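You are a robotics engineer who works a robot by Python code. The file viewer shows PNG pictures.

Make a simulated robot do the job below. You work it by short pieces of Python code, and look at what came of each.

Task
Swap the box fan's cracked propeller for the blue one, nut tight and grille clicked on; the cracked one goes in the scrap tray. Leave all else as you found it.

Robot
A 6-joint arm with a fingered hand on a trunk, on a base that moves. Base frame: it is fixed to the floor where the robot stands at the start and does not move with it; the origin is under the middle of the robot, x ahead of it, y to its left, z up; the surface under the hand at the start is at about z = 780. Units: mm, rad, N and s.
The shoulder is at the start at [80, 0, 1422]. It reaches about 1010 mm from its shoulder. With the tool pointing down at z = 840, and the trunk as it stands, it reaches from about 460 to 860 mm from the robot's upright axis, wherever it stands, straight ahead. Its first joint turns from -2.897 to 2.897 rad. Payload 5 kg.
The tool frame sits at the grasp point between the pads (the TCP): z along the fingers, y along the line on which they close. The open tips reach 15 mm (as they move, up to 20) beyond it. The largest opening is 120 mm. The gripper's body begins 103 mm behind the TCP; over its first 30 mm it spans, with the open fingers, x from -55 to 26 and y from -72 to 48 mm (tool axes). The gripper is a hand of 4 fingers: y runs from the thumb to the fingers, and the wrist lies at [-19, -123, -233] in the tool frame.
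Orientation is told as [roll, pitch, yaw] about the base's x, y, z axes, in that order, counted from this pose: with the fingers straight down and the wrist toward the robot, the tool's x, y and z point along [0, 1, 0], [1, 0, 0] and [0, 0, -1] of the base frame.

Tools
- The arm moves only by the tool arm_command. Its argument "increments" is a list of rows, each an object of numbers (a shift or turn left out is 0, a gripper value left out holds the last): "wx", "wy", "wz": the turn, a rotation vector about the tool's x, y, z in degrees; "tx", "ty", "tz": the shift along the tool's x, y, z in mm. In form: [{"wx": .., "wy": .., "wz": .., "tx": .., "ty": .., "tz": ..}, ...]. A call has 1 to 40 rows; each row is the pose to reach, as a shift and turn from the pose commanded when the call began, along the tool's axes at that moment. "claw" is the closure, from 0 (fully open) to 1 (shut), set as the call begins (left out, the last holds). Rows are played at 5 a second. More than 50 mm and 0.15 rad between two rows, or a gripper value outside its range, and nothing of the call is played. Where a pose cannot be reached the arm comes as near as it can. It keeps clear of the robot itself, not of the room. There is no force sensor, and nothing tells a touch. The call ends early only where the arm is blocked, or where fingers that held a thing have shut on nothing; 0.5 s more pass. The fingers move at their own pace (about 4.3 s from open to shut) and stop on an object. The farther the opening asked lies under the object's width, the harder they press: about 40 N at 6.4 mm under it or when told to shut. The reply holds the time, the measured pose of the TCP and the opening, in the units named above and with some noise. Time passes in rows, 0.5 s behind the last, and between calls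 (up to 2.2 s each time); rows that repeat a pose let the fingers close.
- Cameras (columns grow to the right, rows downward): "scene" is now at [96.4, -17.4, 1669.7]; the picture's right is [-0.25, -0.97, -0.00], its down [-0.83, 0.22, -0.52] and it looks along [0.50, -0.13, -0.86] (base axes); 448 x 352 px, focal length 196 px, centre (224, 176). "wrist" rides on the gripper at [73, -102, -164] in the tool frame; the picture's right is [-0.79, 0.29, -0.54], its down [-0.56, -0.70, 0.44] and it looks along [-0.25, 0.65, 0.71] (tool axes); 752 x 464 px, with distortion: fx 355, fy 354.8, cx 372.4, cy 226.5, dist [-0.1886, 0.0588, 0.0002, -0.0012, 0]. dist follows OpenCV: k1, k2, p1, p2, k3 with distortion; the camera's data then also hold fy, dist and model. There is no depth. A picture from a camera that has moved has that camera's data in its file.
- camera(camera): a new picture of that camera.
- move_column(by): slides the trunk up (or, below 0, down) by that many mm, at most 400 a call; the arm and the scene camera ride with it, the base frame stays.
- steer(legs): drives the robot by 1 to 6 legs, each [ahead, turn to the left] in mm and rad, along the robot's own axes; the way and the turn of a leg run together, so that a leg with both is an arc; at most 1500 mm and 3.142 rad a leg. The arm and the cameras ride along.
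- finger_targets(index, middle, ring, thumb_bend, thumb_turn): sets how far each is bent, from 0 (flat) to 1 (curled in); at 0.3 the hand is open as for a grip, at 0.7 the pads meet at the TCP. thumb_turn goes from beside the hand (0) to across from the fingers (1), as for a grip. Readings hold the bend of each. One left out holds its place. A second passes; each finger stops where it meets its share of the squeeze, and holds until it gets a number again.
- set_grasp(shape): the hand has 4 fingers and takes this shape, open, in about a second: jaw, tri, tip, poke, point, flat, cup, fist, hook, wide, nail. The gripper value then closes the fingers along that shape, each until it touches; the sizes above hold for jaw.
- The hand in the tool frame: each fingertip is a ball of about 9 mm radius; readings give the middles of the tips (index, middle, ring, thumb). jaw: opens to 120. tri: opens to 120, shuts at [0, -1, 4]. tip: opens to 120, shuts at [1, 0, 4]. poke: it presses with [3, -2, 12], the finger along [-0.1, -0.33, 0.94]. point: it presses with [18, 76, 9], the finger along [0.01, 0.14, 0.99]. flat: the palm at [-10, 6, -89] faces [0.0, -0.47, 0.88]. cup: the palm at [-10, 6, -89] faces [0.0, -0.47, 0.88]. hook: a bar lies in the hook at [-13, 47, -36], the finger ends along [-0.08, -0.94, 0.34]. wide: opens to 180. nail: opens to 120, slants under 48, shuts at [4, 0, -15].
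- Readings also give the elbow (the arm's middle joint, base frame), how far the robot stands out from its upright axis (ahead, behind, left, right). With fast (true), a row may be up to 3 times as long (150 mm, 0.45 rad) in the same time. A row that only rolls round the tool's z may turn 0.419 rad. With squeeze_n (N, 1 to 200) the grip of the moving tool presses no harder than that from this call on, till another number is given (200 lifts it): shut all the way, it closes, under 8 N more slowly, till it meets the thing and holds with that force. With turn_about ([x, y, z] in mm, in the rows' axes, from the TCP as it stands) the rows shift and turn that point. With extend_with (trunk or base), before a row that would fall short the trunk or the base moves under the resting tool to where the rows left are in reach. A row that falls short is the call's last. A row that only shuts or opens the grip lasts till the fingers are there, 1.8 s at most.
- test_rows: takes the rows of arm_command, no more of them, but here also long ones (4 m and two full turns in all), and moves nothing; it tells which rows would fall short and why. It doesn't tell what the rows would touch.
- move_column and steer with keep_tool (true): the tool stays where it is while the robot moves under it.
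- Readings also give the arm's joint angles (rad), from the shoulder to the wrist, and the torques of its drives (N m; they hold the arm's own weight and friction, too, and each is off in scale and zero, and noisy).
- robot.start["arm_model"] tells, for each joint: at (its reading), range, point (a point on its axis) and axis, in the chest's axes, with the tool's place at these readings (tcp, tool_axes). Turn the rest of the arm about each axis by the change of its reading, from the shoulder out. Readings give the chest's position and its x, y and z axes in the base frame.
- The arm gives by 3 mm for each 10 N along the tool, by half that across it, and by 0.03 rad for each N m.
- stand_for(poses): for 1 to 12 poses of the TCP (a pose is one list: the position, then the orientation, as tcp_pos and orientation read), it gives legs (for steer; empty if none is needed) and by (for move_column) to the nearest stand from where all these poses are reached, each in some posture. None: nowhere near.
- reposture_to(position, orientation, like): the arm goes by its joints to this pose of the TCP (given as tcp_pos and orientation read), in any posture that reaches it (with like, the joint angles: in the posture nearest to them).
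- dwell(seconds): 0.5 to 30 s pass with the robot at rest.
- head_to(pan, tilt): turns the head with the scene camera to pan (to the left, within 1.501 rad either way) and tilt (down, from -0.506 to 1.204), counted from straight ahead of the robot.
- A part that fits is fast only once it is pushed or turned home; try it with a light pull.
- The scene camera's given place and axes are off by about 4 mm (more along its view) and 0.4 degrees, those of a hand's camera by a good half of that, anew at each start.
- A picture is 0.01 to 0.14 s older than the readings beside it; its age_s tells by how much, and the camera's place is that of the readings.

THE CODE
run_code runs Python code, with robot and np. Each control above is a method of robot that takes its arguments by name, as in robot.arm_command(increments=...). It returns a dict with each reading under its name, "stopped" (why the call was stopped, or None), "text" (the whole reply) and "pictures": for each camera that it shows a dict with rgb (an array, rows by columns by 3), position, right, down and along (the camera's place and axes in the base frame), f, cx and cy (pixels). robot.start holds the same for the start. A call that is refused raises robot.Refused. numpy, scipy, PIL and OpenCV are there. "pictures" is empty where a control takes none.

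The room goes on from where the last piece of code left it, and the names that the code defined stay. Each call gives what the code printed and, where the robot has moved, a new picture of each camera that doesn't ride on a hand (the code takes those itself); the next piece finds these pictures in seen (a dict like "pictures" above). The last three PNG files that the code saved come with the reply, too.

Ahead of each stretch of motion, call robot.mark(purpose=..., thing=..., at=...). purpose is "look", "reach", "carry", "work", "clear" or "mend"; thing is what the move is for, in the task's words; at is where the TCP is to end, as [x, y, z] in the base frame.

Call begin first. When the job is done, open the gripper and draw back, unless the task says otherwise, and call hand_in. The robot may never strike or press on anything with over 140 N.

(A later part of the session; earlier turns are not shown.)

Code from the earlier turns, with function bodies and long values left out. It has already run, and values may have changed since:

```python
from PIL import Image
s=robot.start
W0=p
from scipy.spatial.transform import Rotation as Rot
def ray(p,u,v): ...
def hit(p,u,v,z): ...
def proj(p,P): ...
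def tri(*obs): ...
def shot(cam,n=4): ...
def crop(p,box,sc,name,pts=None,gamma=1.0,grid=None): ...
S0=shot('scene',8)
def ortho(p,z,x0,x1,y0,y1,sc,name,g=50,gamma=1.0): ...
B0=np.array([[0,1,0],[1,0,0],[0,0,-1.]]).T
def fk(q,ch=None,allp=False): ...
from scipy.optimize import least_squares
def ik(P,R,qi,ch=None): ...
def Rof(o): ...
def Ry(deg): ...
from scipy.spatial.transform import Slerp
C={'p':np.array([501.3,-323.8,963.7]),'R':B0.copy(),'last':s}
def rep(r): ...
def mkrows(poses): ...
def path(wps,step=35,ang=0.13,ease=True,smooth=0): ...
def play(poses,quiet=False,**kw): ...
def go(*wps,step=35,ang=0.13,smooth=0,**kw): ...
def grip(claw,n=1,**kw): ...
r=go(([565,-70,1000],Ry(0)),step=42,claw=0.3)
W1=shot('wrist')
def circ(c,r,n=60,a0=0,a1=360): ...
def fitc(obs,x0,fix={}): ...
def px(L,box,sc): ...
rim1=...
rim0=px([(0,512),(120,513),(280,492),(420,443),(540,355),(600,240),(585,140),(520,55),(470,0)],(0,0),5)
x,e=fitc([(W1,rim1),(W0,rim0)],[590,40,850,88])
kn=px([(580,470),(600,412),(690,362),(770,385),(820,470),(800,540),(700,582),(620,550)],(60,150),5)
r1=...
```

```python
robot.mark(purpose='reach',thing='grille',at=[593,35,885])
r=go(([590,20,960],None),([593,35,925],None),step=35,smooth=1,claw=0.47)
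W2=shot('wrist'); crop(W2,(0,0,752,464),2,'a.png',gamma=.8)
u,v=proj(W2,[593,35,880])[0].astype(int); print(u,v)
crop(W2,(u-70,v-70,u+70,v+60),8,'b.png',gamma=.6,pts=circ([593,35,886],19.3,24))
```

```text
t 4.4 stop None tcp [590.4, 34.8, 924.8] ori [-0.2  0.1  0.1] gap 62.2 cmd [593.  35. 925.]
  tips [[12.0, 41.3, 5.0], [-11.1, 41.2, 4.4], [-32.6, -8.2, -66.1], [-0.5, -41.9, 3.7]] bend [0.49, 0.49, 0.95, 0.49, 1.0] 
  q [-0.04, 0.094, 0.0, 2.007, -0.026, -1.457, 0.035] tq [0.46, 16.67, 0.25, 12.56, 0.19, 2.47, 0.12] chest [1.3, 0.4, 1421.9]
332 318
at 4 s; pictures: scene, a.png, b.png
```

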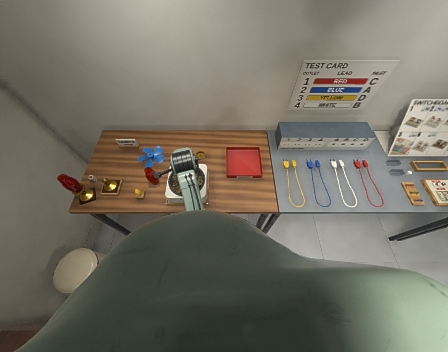

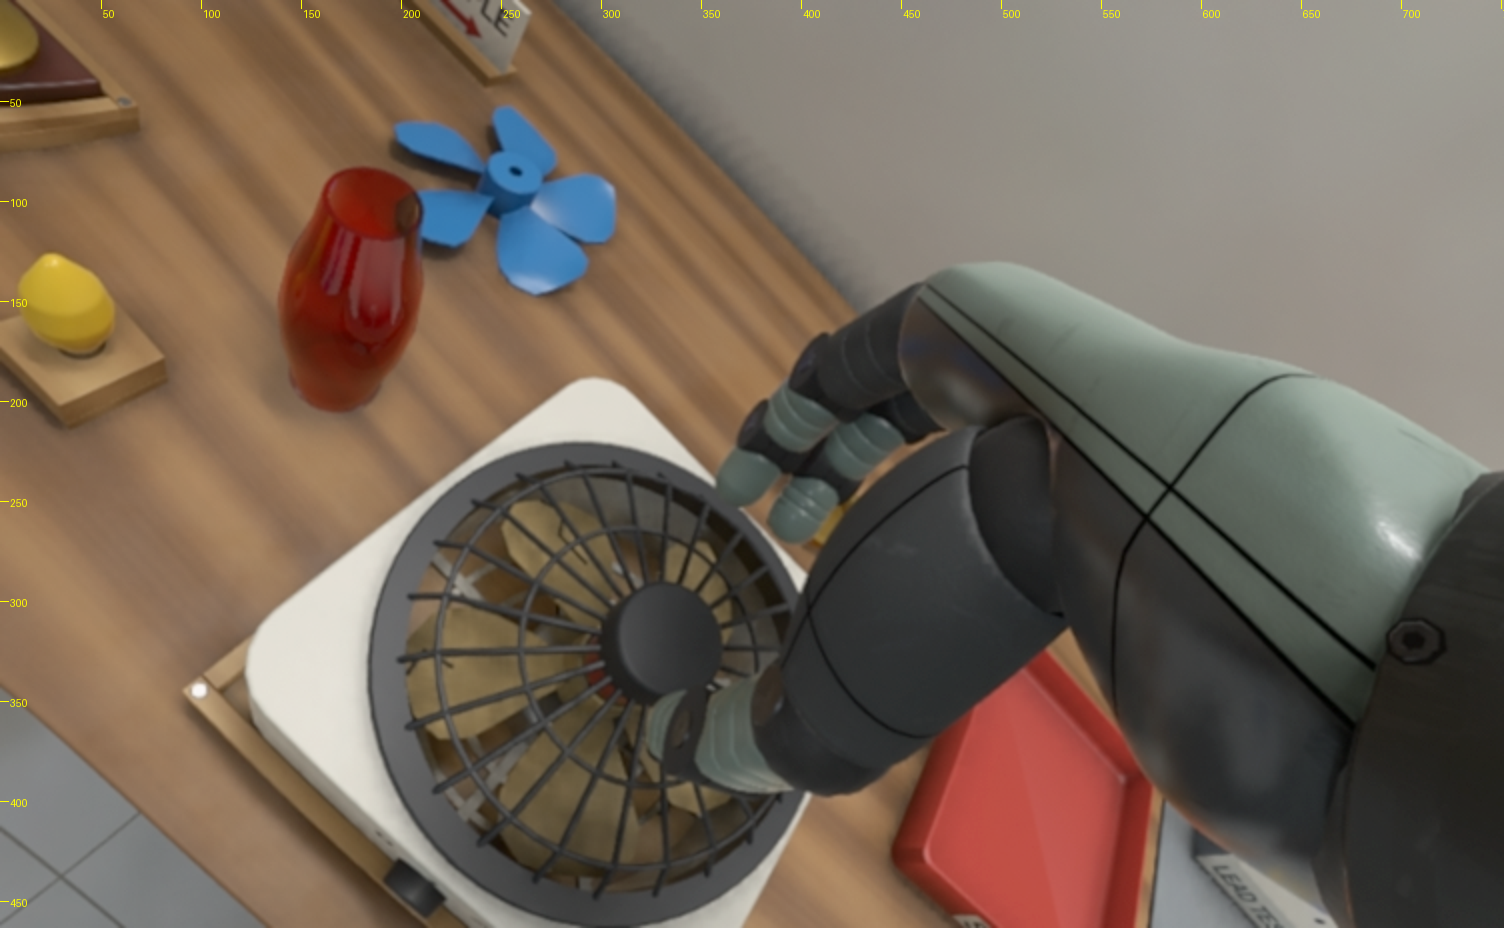

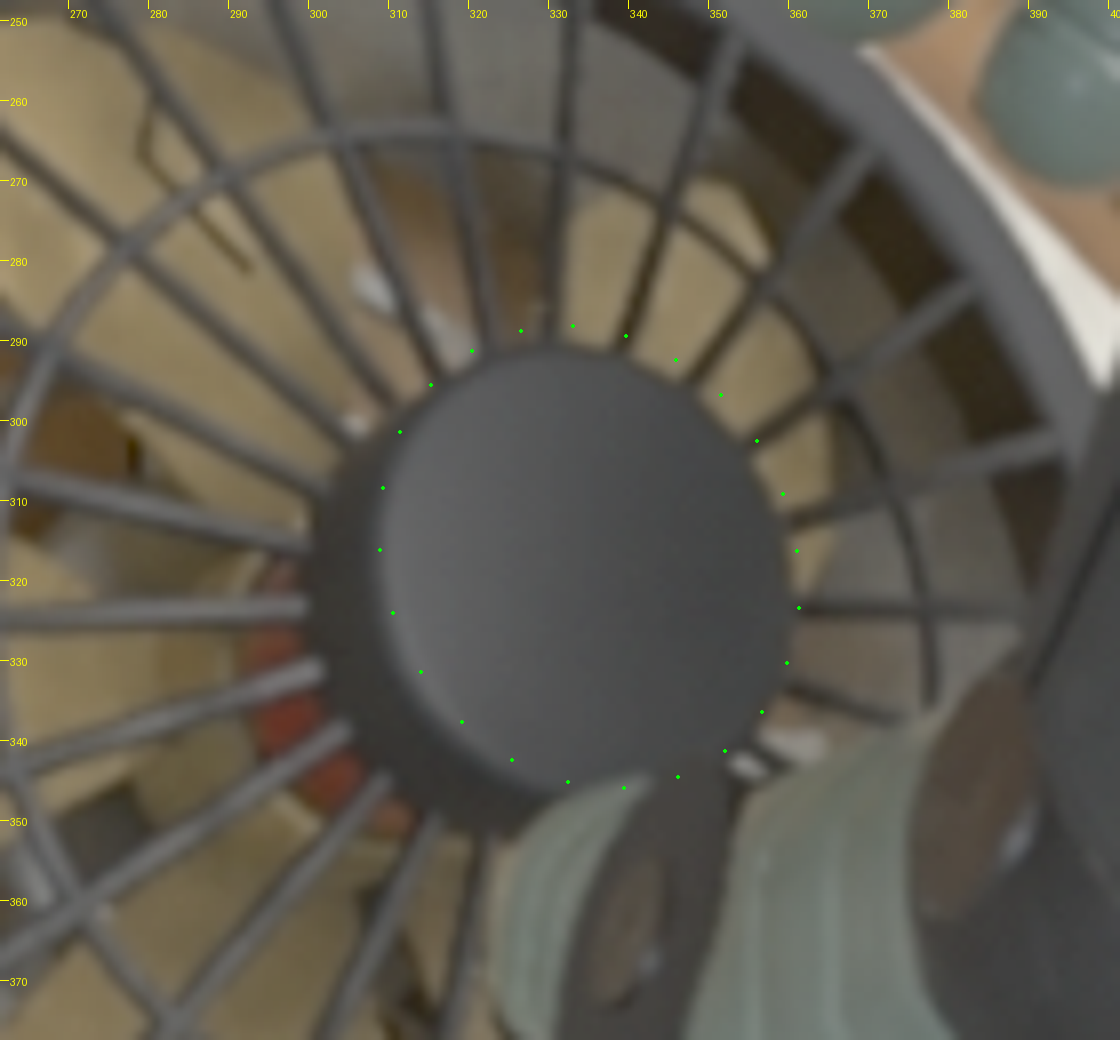

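```python
kn2=px([(380,540),(400,440),(460,368),(550,345),(650,372),(740,455),(790,600),(760,715),(540,795),(440,720),(395,630)],(262,248),8)
print(fitc([(W1,kn),(W2,kn2)],[590,40,890,20]))
rim2=px([(368,680),(385,580),(450,490),(580,441),(700,475),(790,580),(808,800),(750,885),(620,927),(500,895),(410,805)],(0,0),2)
print(fitc([(W1,rim1),(W2,rim2)],[590,40,850,88]),fitc([(W1,rim1),(W2,rim2),(W0,rim0)],[590,40,850,88]))
print('blue',tri((W1,189,70.2),(W2,257.5,85.5)))
print('screw',tri((W1,19.3,267.3),(W2,99.2,344.7)))
print('chim',tri((W1,97,75),(W2,186.5,101.5)))
for uv in px([(305,605),(320,668),(347,730),(385,778),(435,817)],(262,248),8):
    print([(z,round(np.linalg.norm(hit(W2,*uv,z)[:2]-[591.5,34.5]),1)) for z in (868,872,876,880)])
print(robot.camera(camera='wrist')['text'])
```

```text
(array([592.283,  34.721, 885.053,  19.05 ]), 0.6105908017185172)
(array([590.618,  34.839, 856.492,  87.87 ]), 1.0505954741562225) (array([592.453,  34.72 , 852.621,  89.18 ]), 1.436525020989606)
blue (array([829.7  , 206.416, 804.362]), [1.2, 1.2])
screw (array([520.876, 154.819, 799.238]), [0.2, 0.2])
chim (array([663.537, 198.883, 896.198]), [1.3, 1.3])
[(868, np.float64(18.0)), (872, np.float64(19.7)), (876, np.float64(21.4)), (880, np.float64(23.1))]
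[(868, np.float64(17.5)), (872, np.float64(19.4)), (876, np.float64(21.3)), (880, np.float64(23.2))]
[(868, np.float64(17.6)), (872, np.float64(19.5)), (876, np.float64(21.4)), (880, np.float64(23.3))]
[(868, np.float64(17.9)), (872, np.float64(19.6)), (876, np.float64(21.4)), (880, np.float64(23.2))]
[(868, np.float64(18.4)), (872, np.float64(19.8)), (876, np.float64(21.3)), (880, np.float64(22.9))]
taken
at 4 s; pictures: none, as the robot has not moved
```

```python
r=go(([594,35,885.5],None),step=14)
r=grip(1.0,squeeze_n=40)
W3=shot('wrist'); crop(W3,(200,150,500,464),4,'a.png',gamma=.6)
```

```text
t 5.6 stop None tcp [595.0, 34.8, 887.7] ori [-0.1 -0.2  0. ] gap 63.1 cmd [594.   35.  885.5]
  tips [[11.3, 41.2, 5.2], [-10.8, 40.4, 4.3], [-32.6, -8.2, -66.1], [-0.5, -41.9, 3.7]] bend [0.49, 0.49, 0.95, 0.49, 1.0] 
  q [-0.04, 0.063, 0.0, 1.923, -0.026, -1.335, 0.038] tq [0.69, 13.56, -0.13, 10.2, -0.03, 1.46, -0.09] chest [0.0, 0.2, 1421.6]
t 9.3 stop None tcp [596.4, 35.1, 892.2] ori [ 0.2 -1.1 -0.2] gap 14.3 cmd [594.   35.  885.5]
  tips [[13.5, 13.5, 5.8], [-12.6, 13.1, 5.4], [-33.9, -7.9, -72.1], [0.5, -33.1, 3.7]] bend [0.65, 0.67, 0.98, 0.55, 1.0] 
  q [-0.042, 0.061, 0.0, 1.934, -0.028, -1.333, 0.044] tq [0.68, 8.96, -0.37, 5.87, 0.16, -0.75, -0.18] chest [-0.2, 0.3, 1421.5]
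at 9 s; pictures: scene, a.png
```

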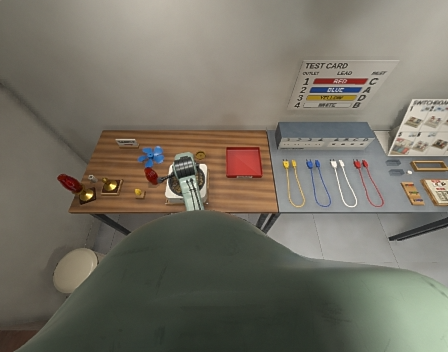

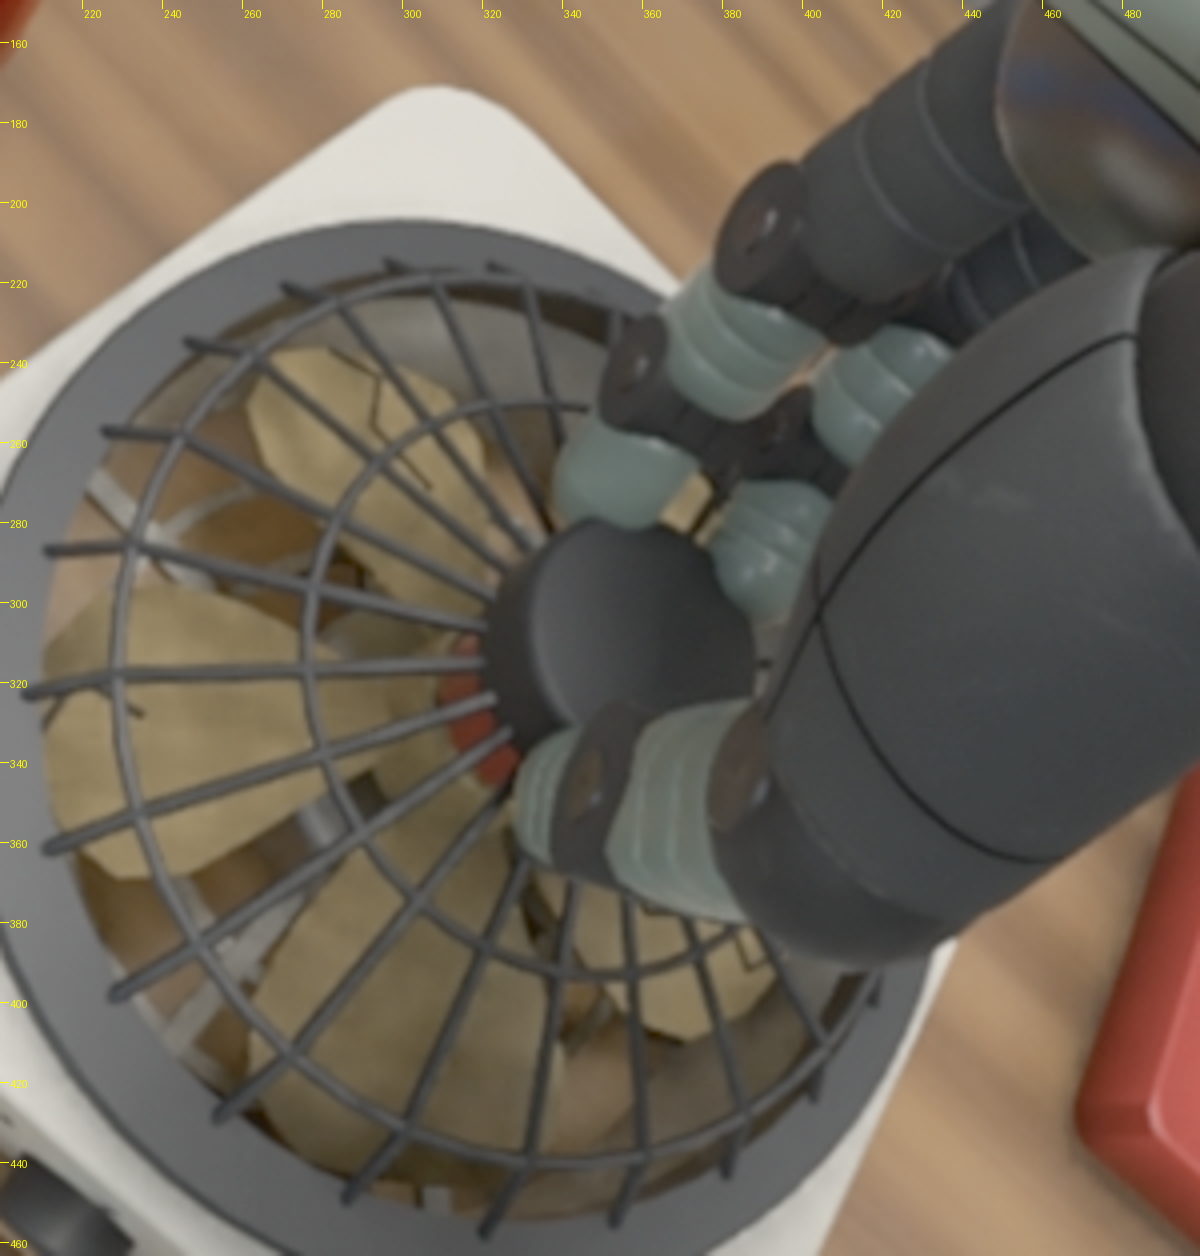

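```python
def tipsw(r=None):
    r=r or C['last']; return np.array(r['tcp_pos'])+np.array(r['fingertips'])@Rof(r['orientation']).T
print(tipsw())
crop(W3,(305,245,425,375),9,'a.png',gamma=.5,pts=np.r_[tipsw()[[0,1,3]],circ([592.3,34.7,885],19,24)])
rim3=px([(0,500),(100,345),(240,250),(410,218),(560,243),(660,298),(0,935),(60,1080),(160,1200),(250,1255),(700,1255),(820,1170),(890,1050),(925,950)],(200,150),4)
print(fitc([(W1,rim1),(W2,rim2),(W3,rim3)],[590,40,850,88]),fitc([(W2,rim2),(W3,rim3)],[590,40,850,88]))
```

```text
[[610.047  48.576 886.698]
 [609.563  22.477 887.012]
 [587.031   1.012 964.035]
 [563.378  35.71  887.873]]
(array([591.565,  35.15 , 853.296,  88.766]), 1.2895553844216803) (array([591.722,  34.839, 851.959,  89.162]), 1.4018825155727368)
at 9 s; pictures: a.png
```

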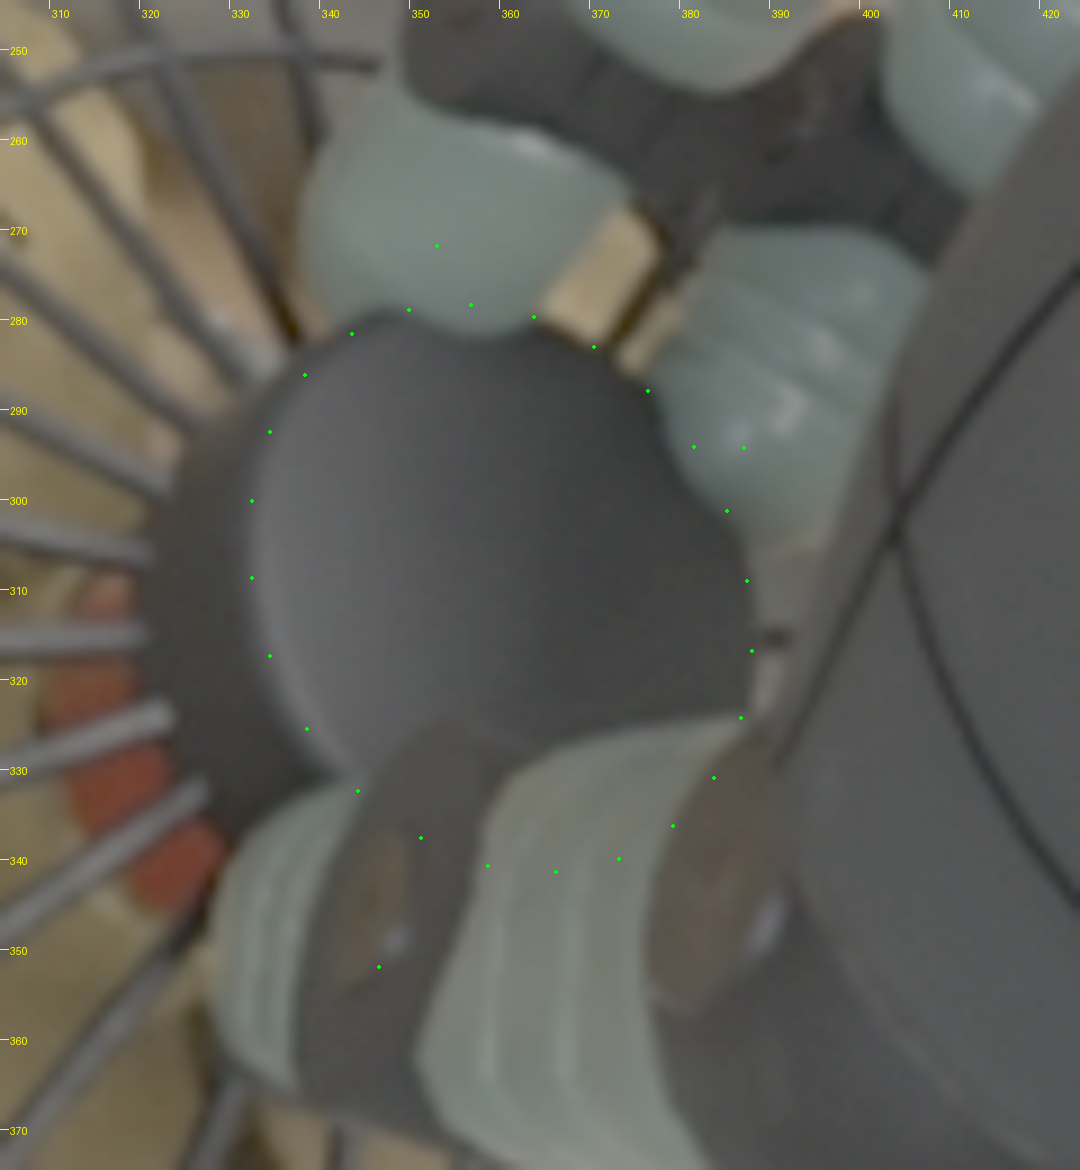

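```python
robot.mark(purpose='work',thing='grille',at=[596,35,905])
r=go(([596,35,903],None),step=4)
print(tipsw())
W4=shot('wrist'); crop(W4,(100,100,500,464),3.5,'a.png',gamma=.6,pts=np.r_[circ([591.7,34.9,852],89.2,48),circ([592.3,34.7,885],19,24)])
```

```text
t 10.9 stop None tcp [595.4, 35.3, 903.0] ori [-0.1  0.   0. ] gap 14.0 cmd [596.  35. 903.]
  tips [[12.9, 12.1, 6.1], [-12.6, 13.1, 5.4], [-32.4, -5.0, -77.1], [-0.6, -33.5, 4.5]] bend [0.65, 0.67, 1.0, 0.55, 1.0] 
  q [-0.04, 0.08, 0.0, 1.953, -0.024, -1.388, 0.037] tq [1.06, 18.51, 0.19, 13.83, 0.05, 2.23, 0.06] chest [-0.2, 0.8, 1422.2]
[[607.5    48.194 896.887]
 [608.5    22.695 897.613]
 [590.4     2.977 980.132]
 [561.9    34.696 898.501]]
at 11 s; pictures: scene, a.png
```

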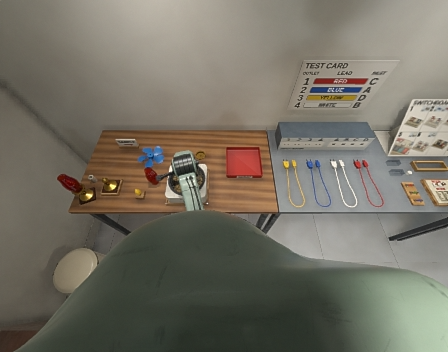

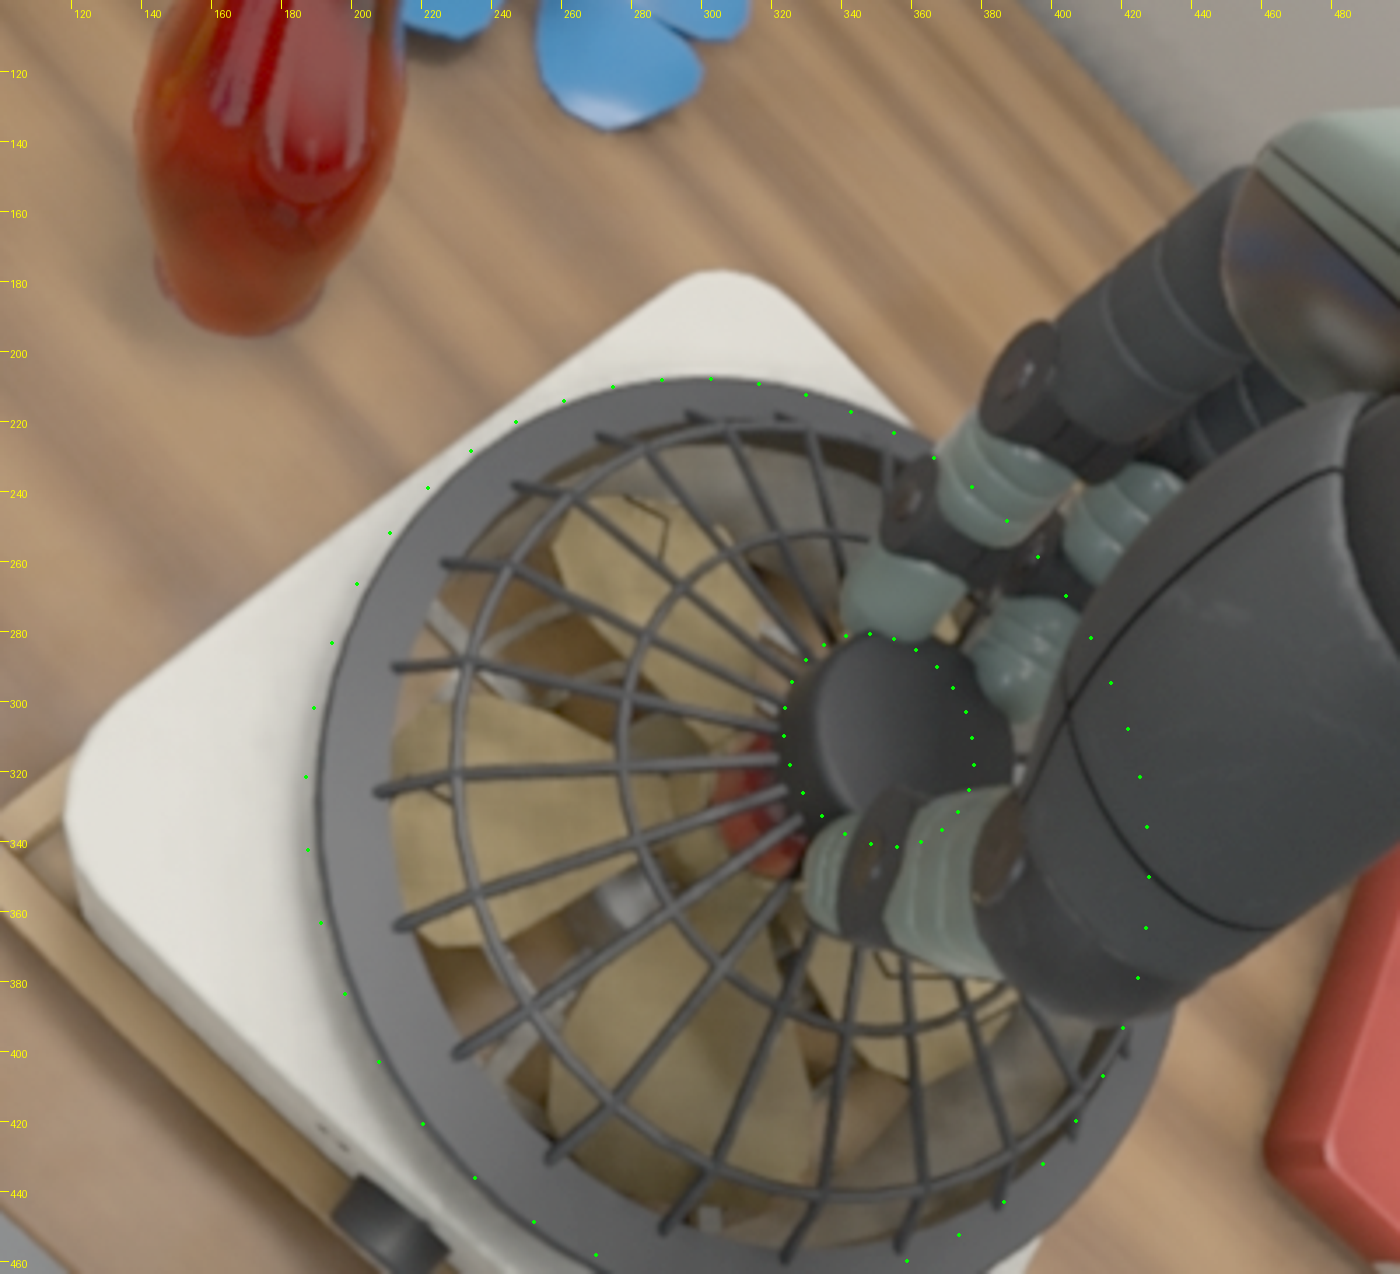

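```python
print('tray corner',tri((W0,191,182),(W2,449,427)))
print('tray corner2',tri((W0,312,314),(W1,456,460)))
a=ortho(W0,780,330,900,-450,100,1.3,None);b=ortho(W1,780,330,900,-450,100,1.3,None)
im=Image.new('RGB',(a.width*2,a.height));im.paste(a,(0,0));im.paste(b,(a.width,0));im.save('a.png')
nrm=np.array([np.cos(-.253),np.sin(-.253),0]); lat=np.array([-nrm[1],nrm[0],0])
for z in(770,780,790):
    print(z,[round(hit(p,u,v,z)@nrm,1) for p,u,v in[(W0,0,333),(W0,138,463),(W1,0,329),(W1,148,463),(W2,0,343),(W2,136,463),(S0,120,212),(S0,250,212)]])
Image.fromarray(W0['rgb']).resize((1504,928)).save('b.png')
```

```text
tray corner (array([ 600.043, -165.043,  792.961]), [7.2, 7.2])
tray corner2 (array([ 549.79 , -342.432,  807.523]), [1.3, 1.3])
770 [np.float64(431.7), np.float64(429.2), np.float64(429.0), np.float64(429.3), np.float64(429.4), np.float64(430.0), np.float64(437.0), np.float64(436.5)]
780 [np.float64(432.2), np.float64(429.8), np.float64(429.4), np.float64(429.8), np.float64(430.0), np.float64(430.6), np.float64(433.2), np.float64(432.7)]
790 [np.float64(432.7), np.float64(430.3), np.float64(429.9), np.float64(430.3), np.float64(430.6), np.float64(431.2), np.float64(429.5), np.float64(429.0)]
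at 11 s; pictures: a.png, b.png
```

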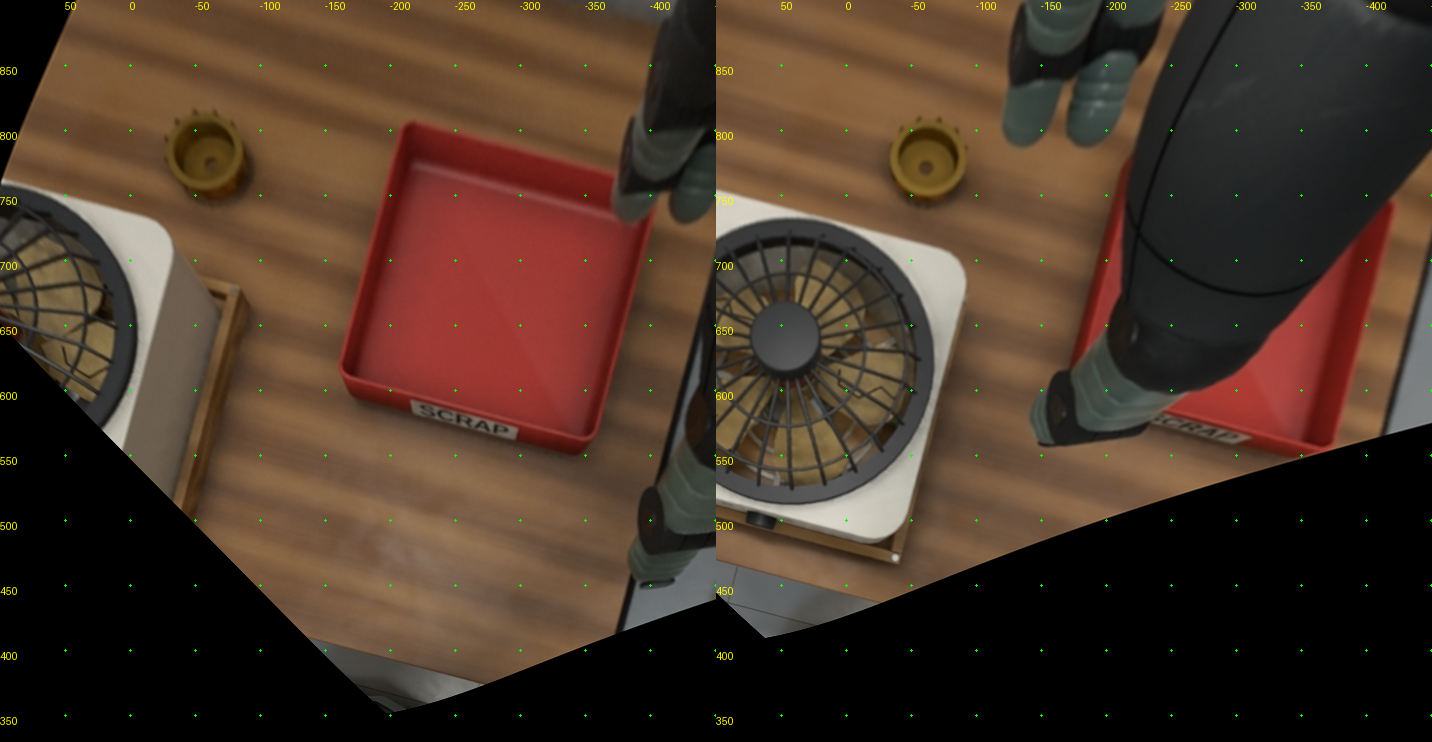

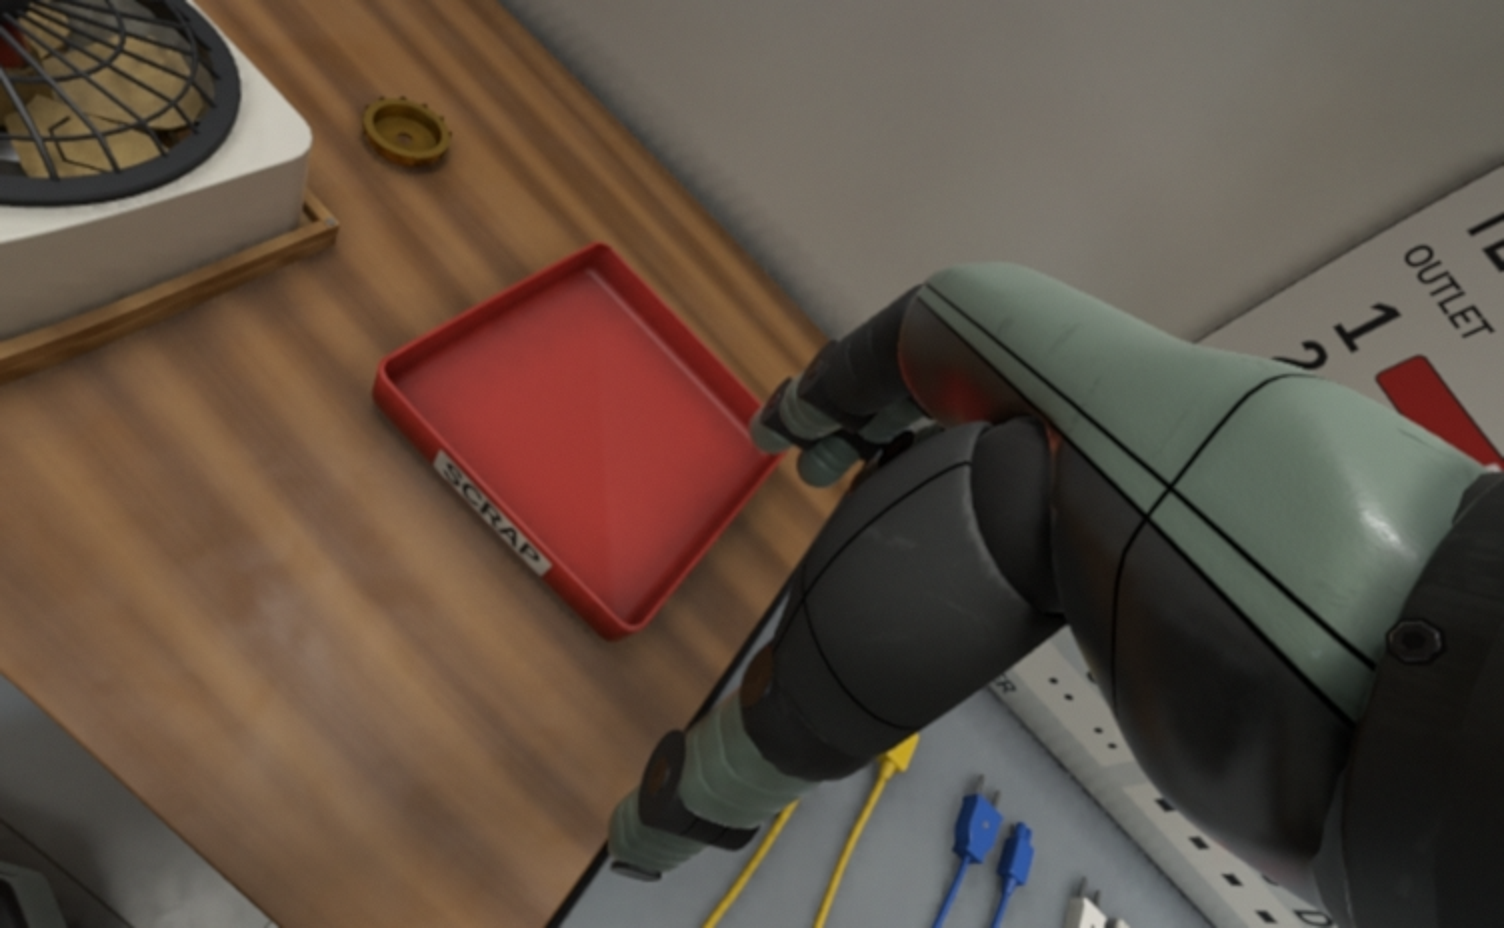

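```python
ps=path([([596,35,935],None),([545,-80,935],None),([492,-187,915],None),([492,-187,842],None)],step=26,smooth=2)
print(robot.test_rows(increments=mkrows(ps+[(np.array([492,-187,822.]),C['R'])]))['text'])
```

```text
every row is in reach
fingertips at the last pose, as now bent (base frame): [[504.0, -174.0, 816.0], [504.0, -200.0, 817.0], [486.0, -220.0, 899.0], [458.0, -188.0, 818.0]]
at 11 s; pictures: scene
```

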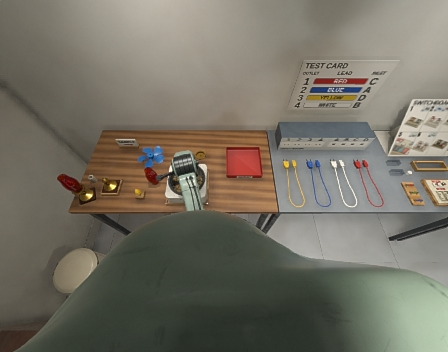

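```python
robot.mark(purpose='carry',thing='grille',at=[492,-187,828])
r=play(ps)
W5=shot('wrist'); crop(W5,(0,0,752,464),2,'a.png',gamma=.8)
S1=shot('scene',8); crop(S1,(155,155,220,210),16,'b.png')
```

```text
t 14.4 stop None tcp [490.3, -187.6, 839.9] ori [0.1 0.1 0. ] gap 14.1 cmd [ 492. -187.  842.]
  tips [[12.9, 12.1, 6.1], [-12.6, 13.1, 5.4], [-32.4, -5.0, -77.1], [0.3, -32.8, 3.7]] bend [0.65, 0.67, 1.0, 0.55, 1.0] 
  q [0.623, -0.052, 0.0, 1.915, 0.37, -1.33, -0.614] tq [1.21, 14.17, 0.13, 13.38, 1.02, 2.15, 0.05] chest [-0.1, 0.8, 1422.2]
at 14 s; pictures: scene, a.png, b.png
```

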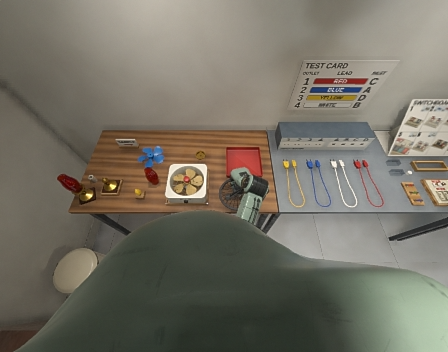

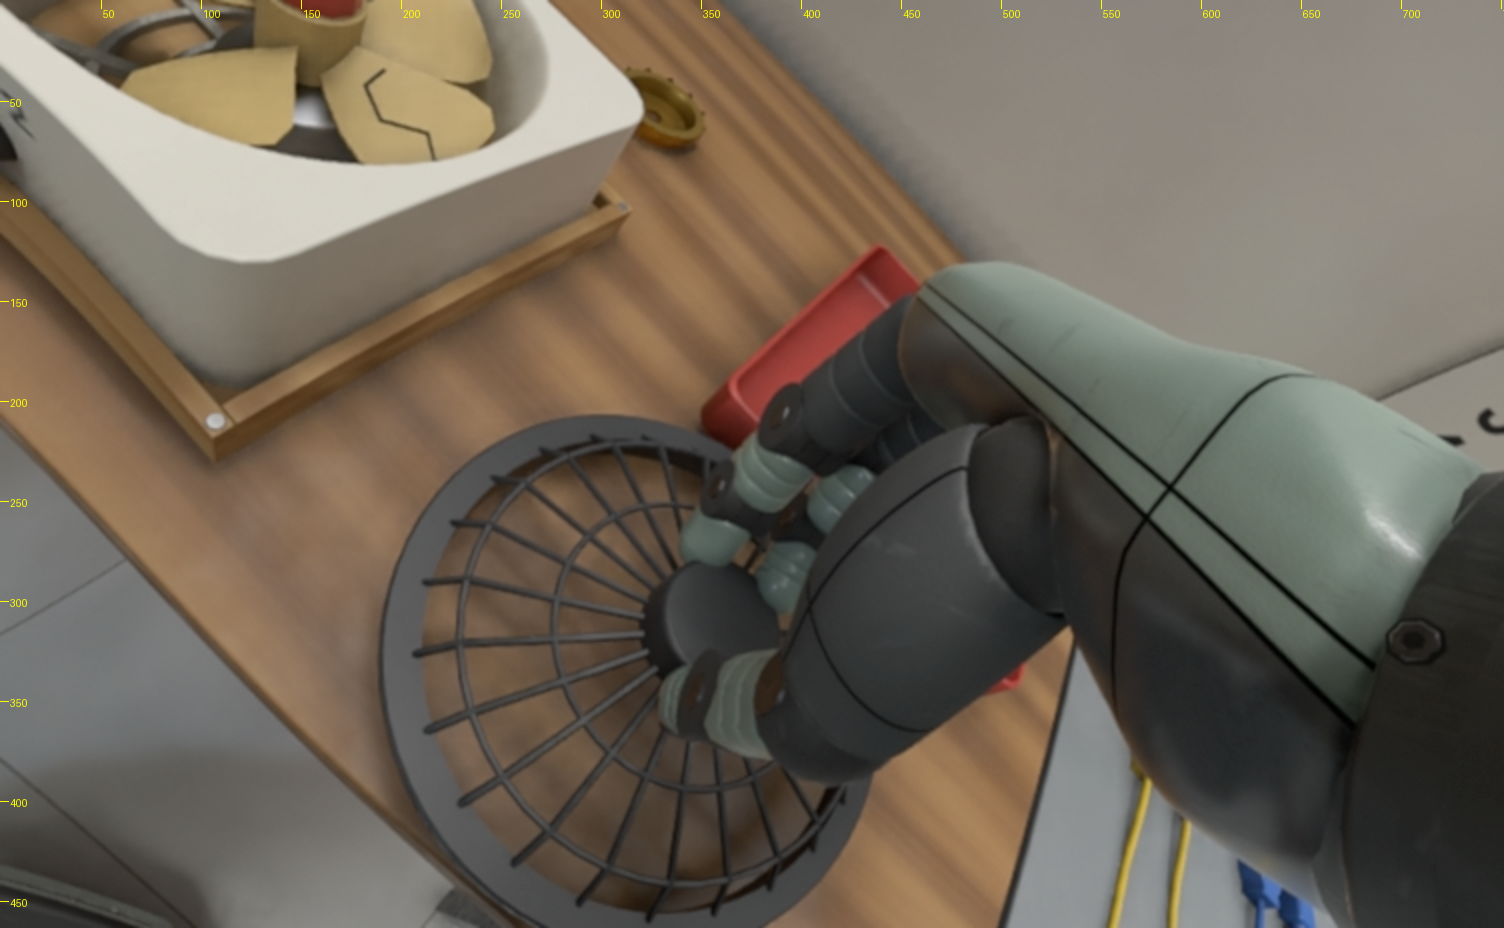

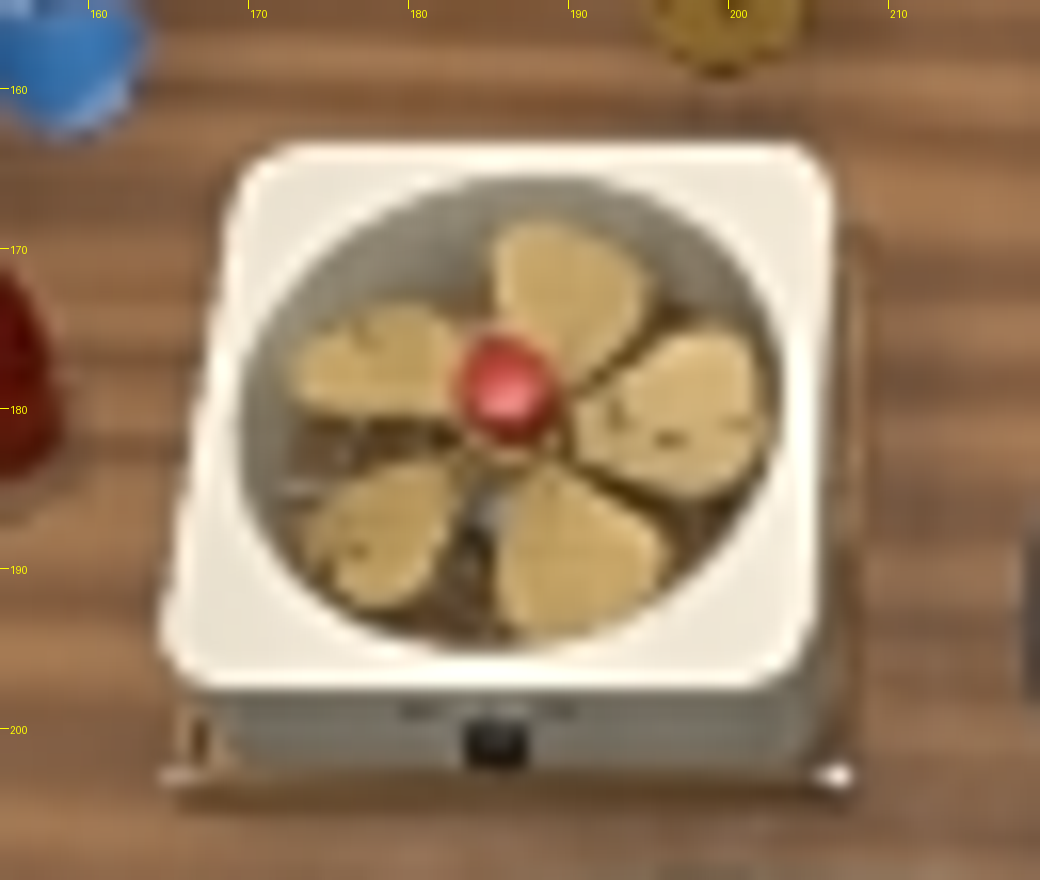

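```python
print(tri((W1,181.3,429.3),(W5,107.3,210.3)),tri((W0,164.7,110.2),(W5,311,103.3)))
r=go(([493,-187,829],None),step=5)
```

```text
(array([471.319, -36.376, 792.944]), [0.2, 0.2]) (array([666.156, -86.593, 792.48 ]), [1.4, 1.4])
t 15.4 stop None tcp [491.7, -186.6, 830.6] ori [-0.1  0.   0. ] gap 14.1 cmd [ 493. -187.  829.]
  tips [[12.9, 12.1, 6.1], [-13.7, 13.4, 3.8], [-32.4, -5.0, -77.1], [0.3, -32.8, 3.7]] bend [0.65, 0.68, 1.0, 0.55, 1.0] 
  q [0.621, -0.056, 0.0, 1.883, 0.374, -1.297, -0.623] tq [1.18, 12.93, 0.16, 13.52, 0.98, 2.0, -0.01] chest [-0.2, 0.8, 1422.2]
at 15 s; pictures: scene
```

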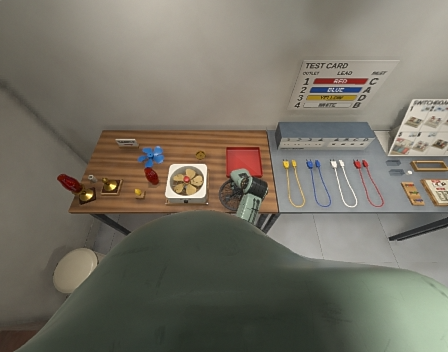

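```python
r=go(([493,-187,824],None),step=5)
```

```text
t 15.9 stop None tcp [492.6, -186.8, 826.7] ori [ 0.1 -0.6  0.2] gap 13.7 cmd [ 493. -187.  824.]
  tips [[12.4, 11.9, 5.6], [-13.4, 12.1, 4.6], [-32.4, -5.0, -77.1], [0.4, -34.3, 3.9]] bend [0.66, 0.68, 1.0, 0.55, 1.0] 
  q [0.623, -0.056, 0.0, 1.873, 0.382, -1.281, -0.634] tq [1.13, 10.4, -0.19, 10.15, 0.08, 1.02, -0.16] chest [-1.5, -0.6, 1422.4]
at 16 s; pictures: scene
```

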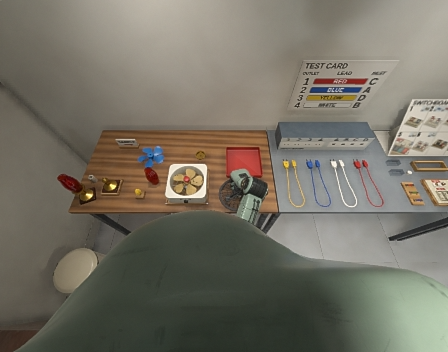

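```python
GR=dict(tcp=np.array(C['last']['tcp_pos']),tips=tipsw())
robot.mark(purpose='clear',thing='grille',at=[493,-187,880])
r=play([(np.array([492,-187,826.5]),C['R'])]*4,claw=0.5,quiet=True)
robot.mark(purpose='reach',thing='nut',at=[591,35,860])
r=go(([495,-180,890],None),([570,-10,915],None),step=38,smooth=1)
W6=shot('wrist'); crop(W6,(0,0,752,464),2,'a.png',gamma=.8)
u,v=proj(W6,[591,35,850])[0].astype(int); print(u,v)
crop(W6,(u-60,v-55,u+60,v+55),10,'b.png',gamma=.8)
```

```text
t 19.5 stop None tcp [569.9, -10.2, 914.3] ori [-0.1  0.1 -0.1] gap 60.5 cmd [570. -10. 915.]
  tips [[11.2, 38.9, 4.6], [-11.5, 39.2, 4.7], [-33.0, -8.3, -65.3], [0.4, -41.1, 3.6]] bend [0.5, 0.5, 0.95, 0.49, 1.0] 
  q [0.079, 0.033, 0.0, 2.046, 0.047, -1.436, -0.07] tq [1.14, 16.16, 0.03, 13.15, 0.34, 2.5, -0.01] chest [0.5, -0.8, 1421.7]
278 267
at 19 s; pictures: scene, a.png, b.png
```

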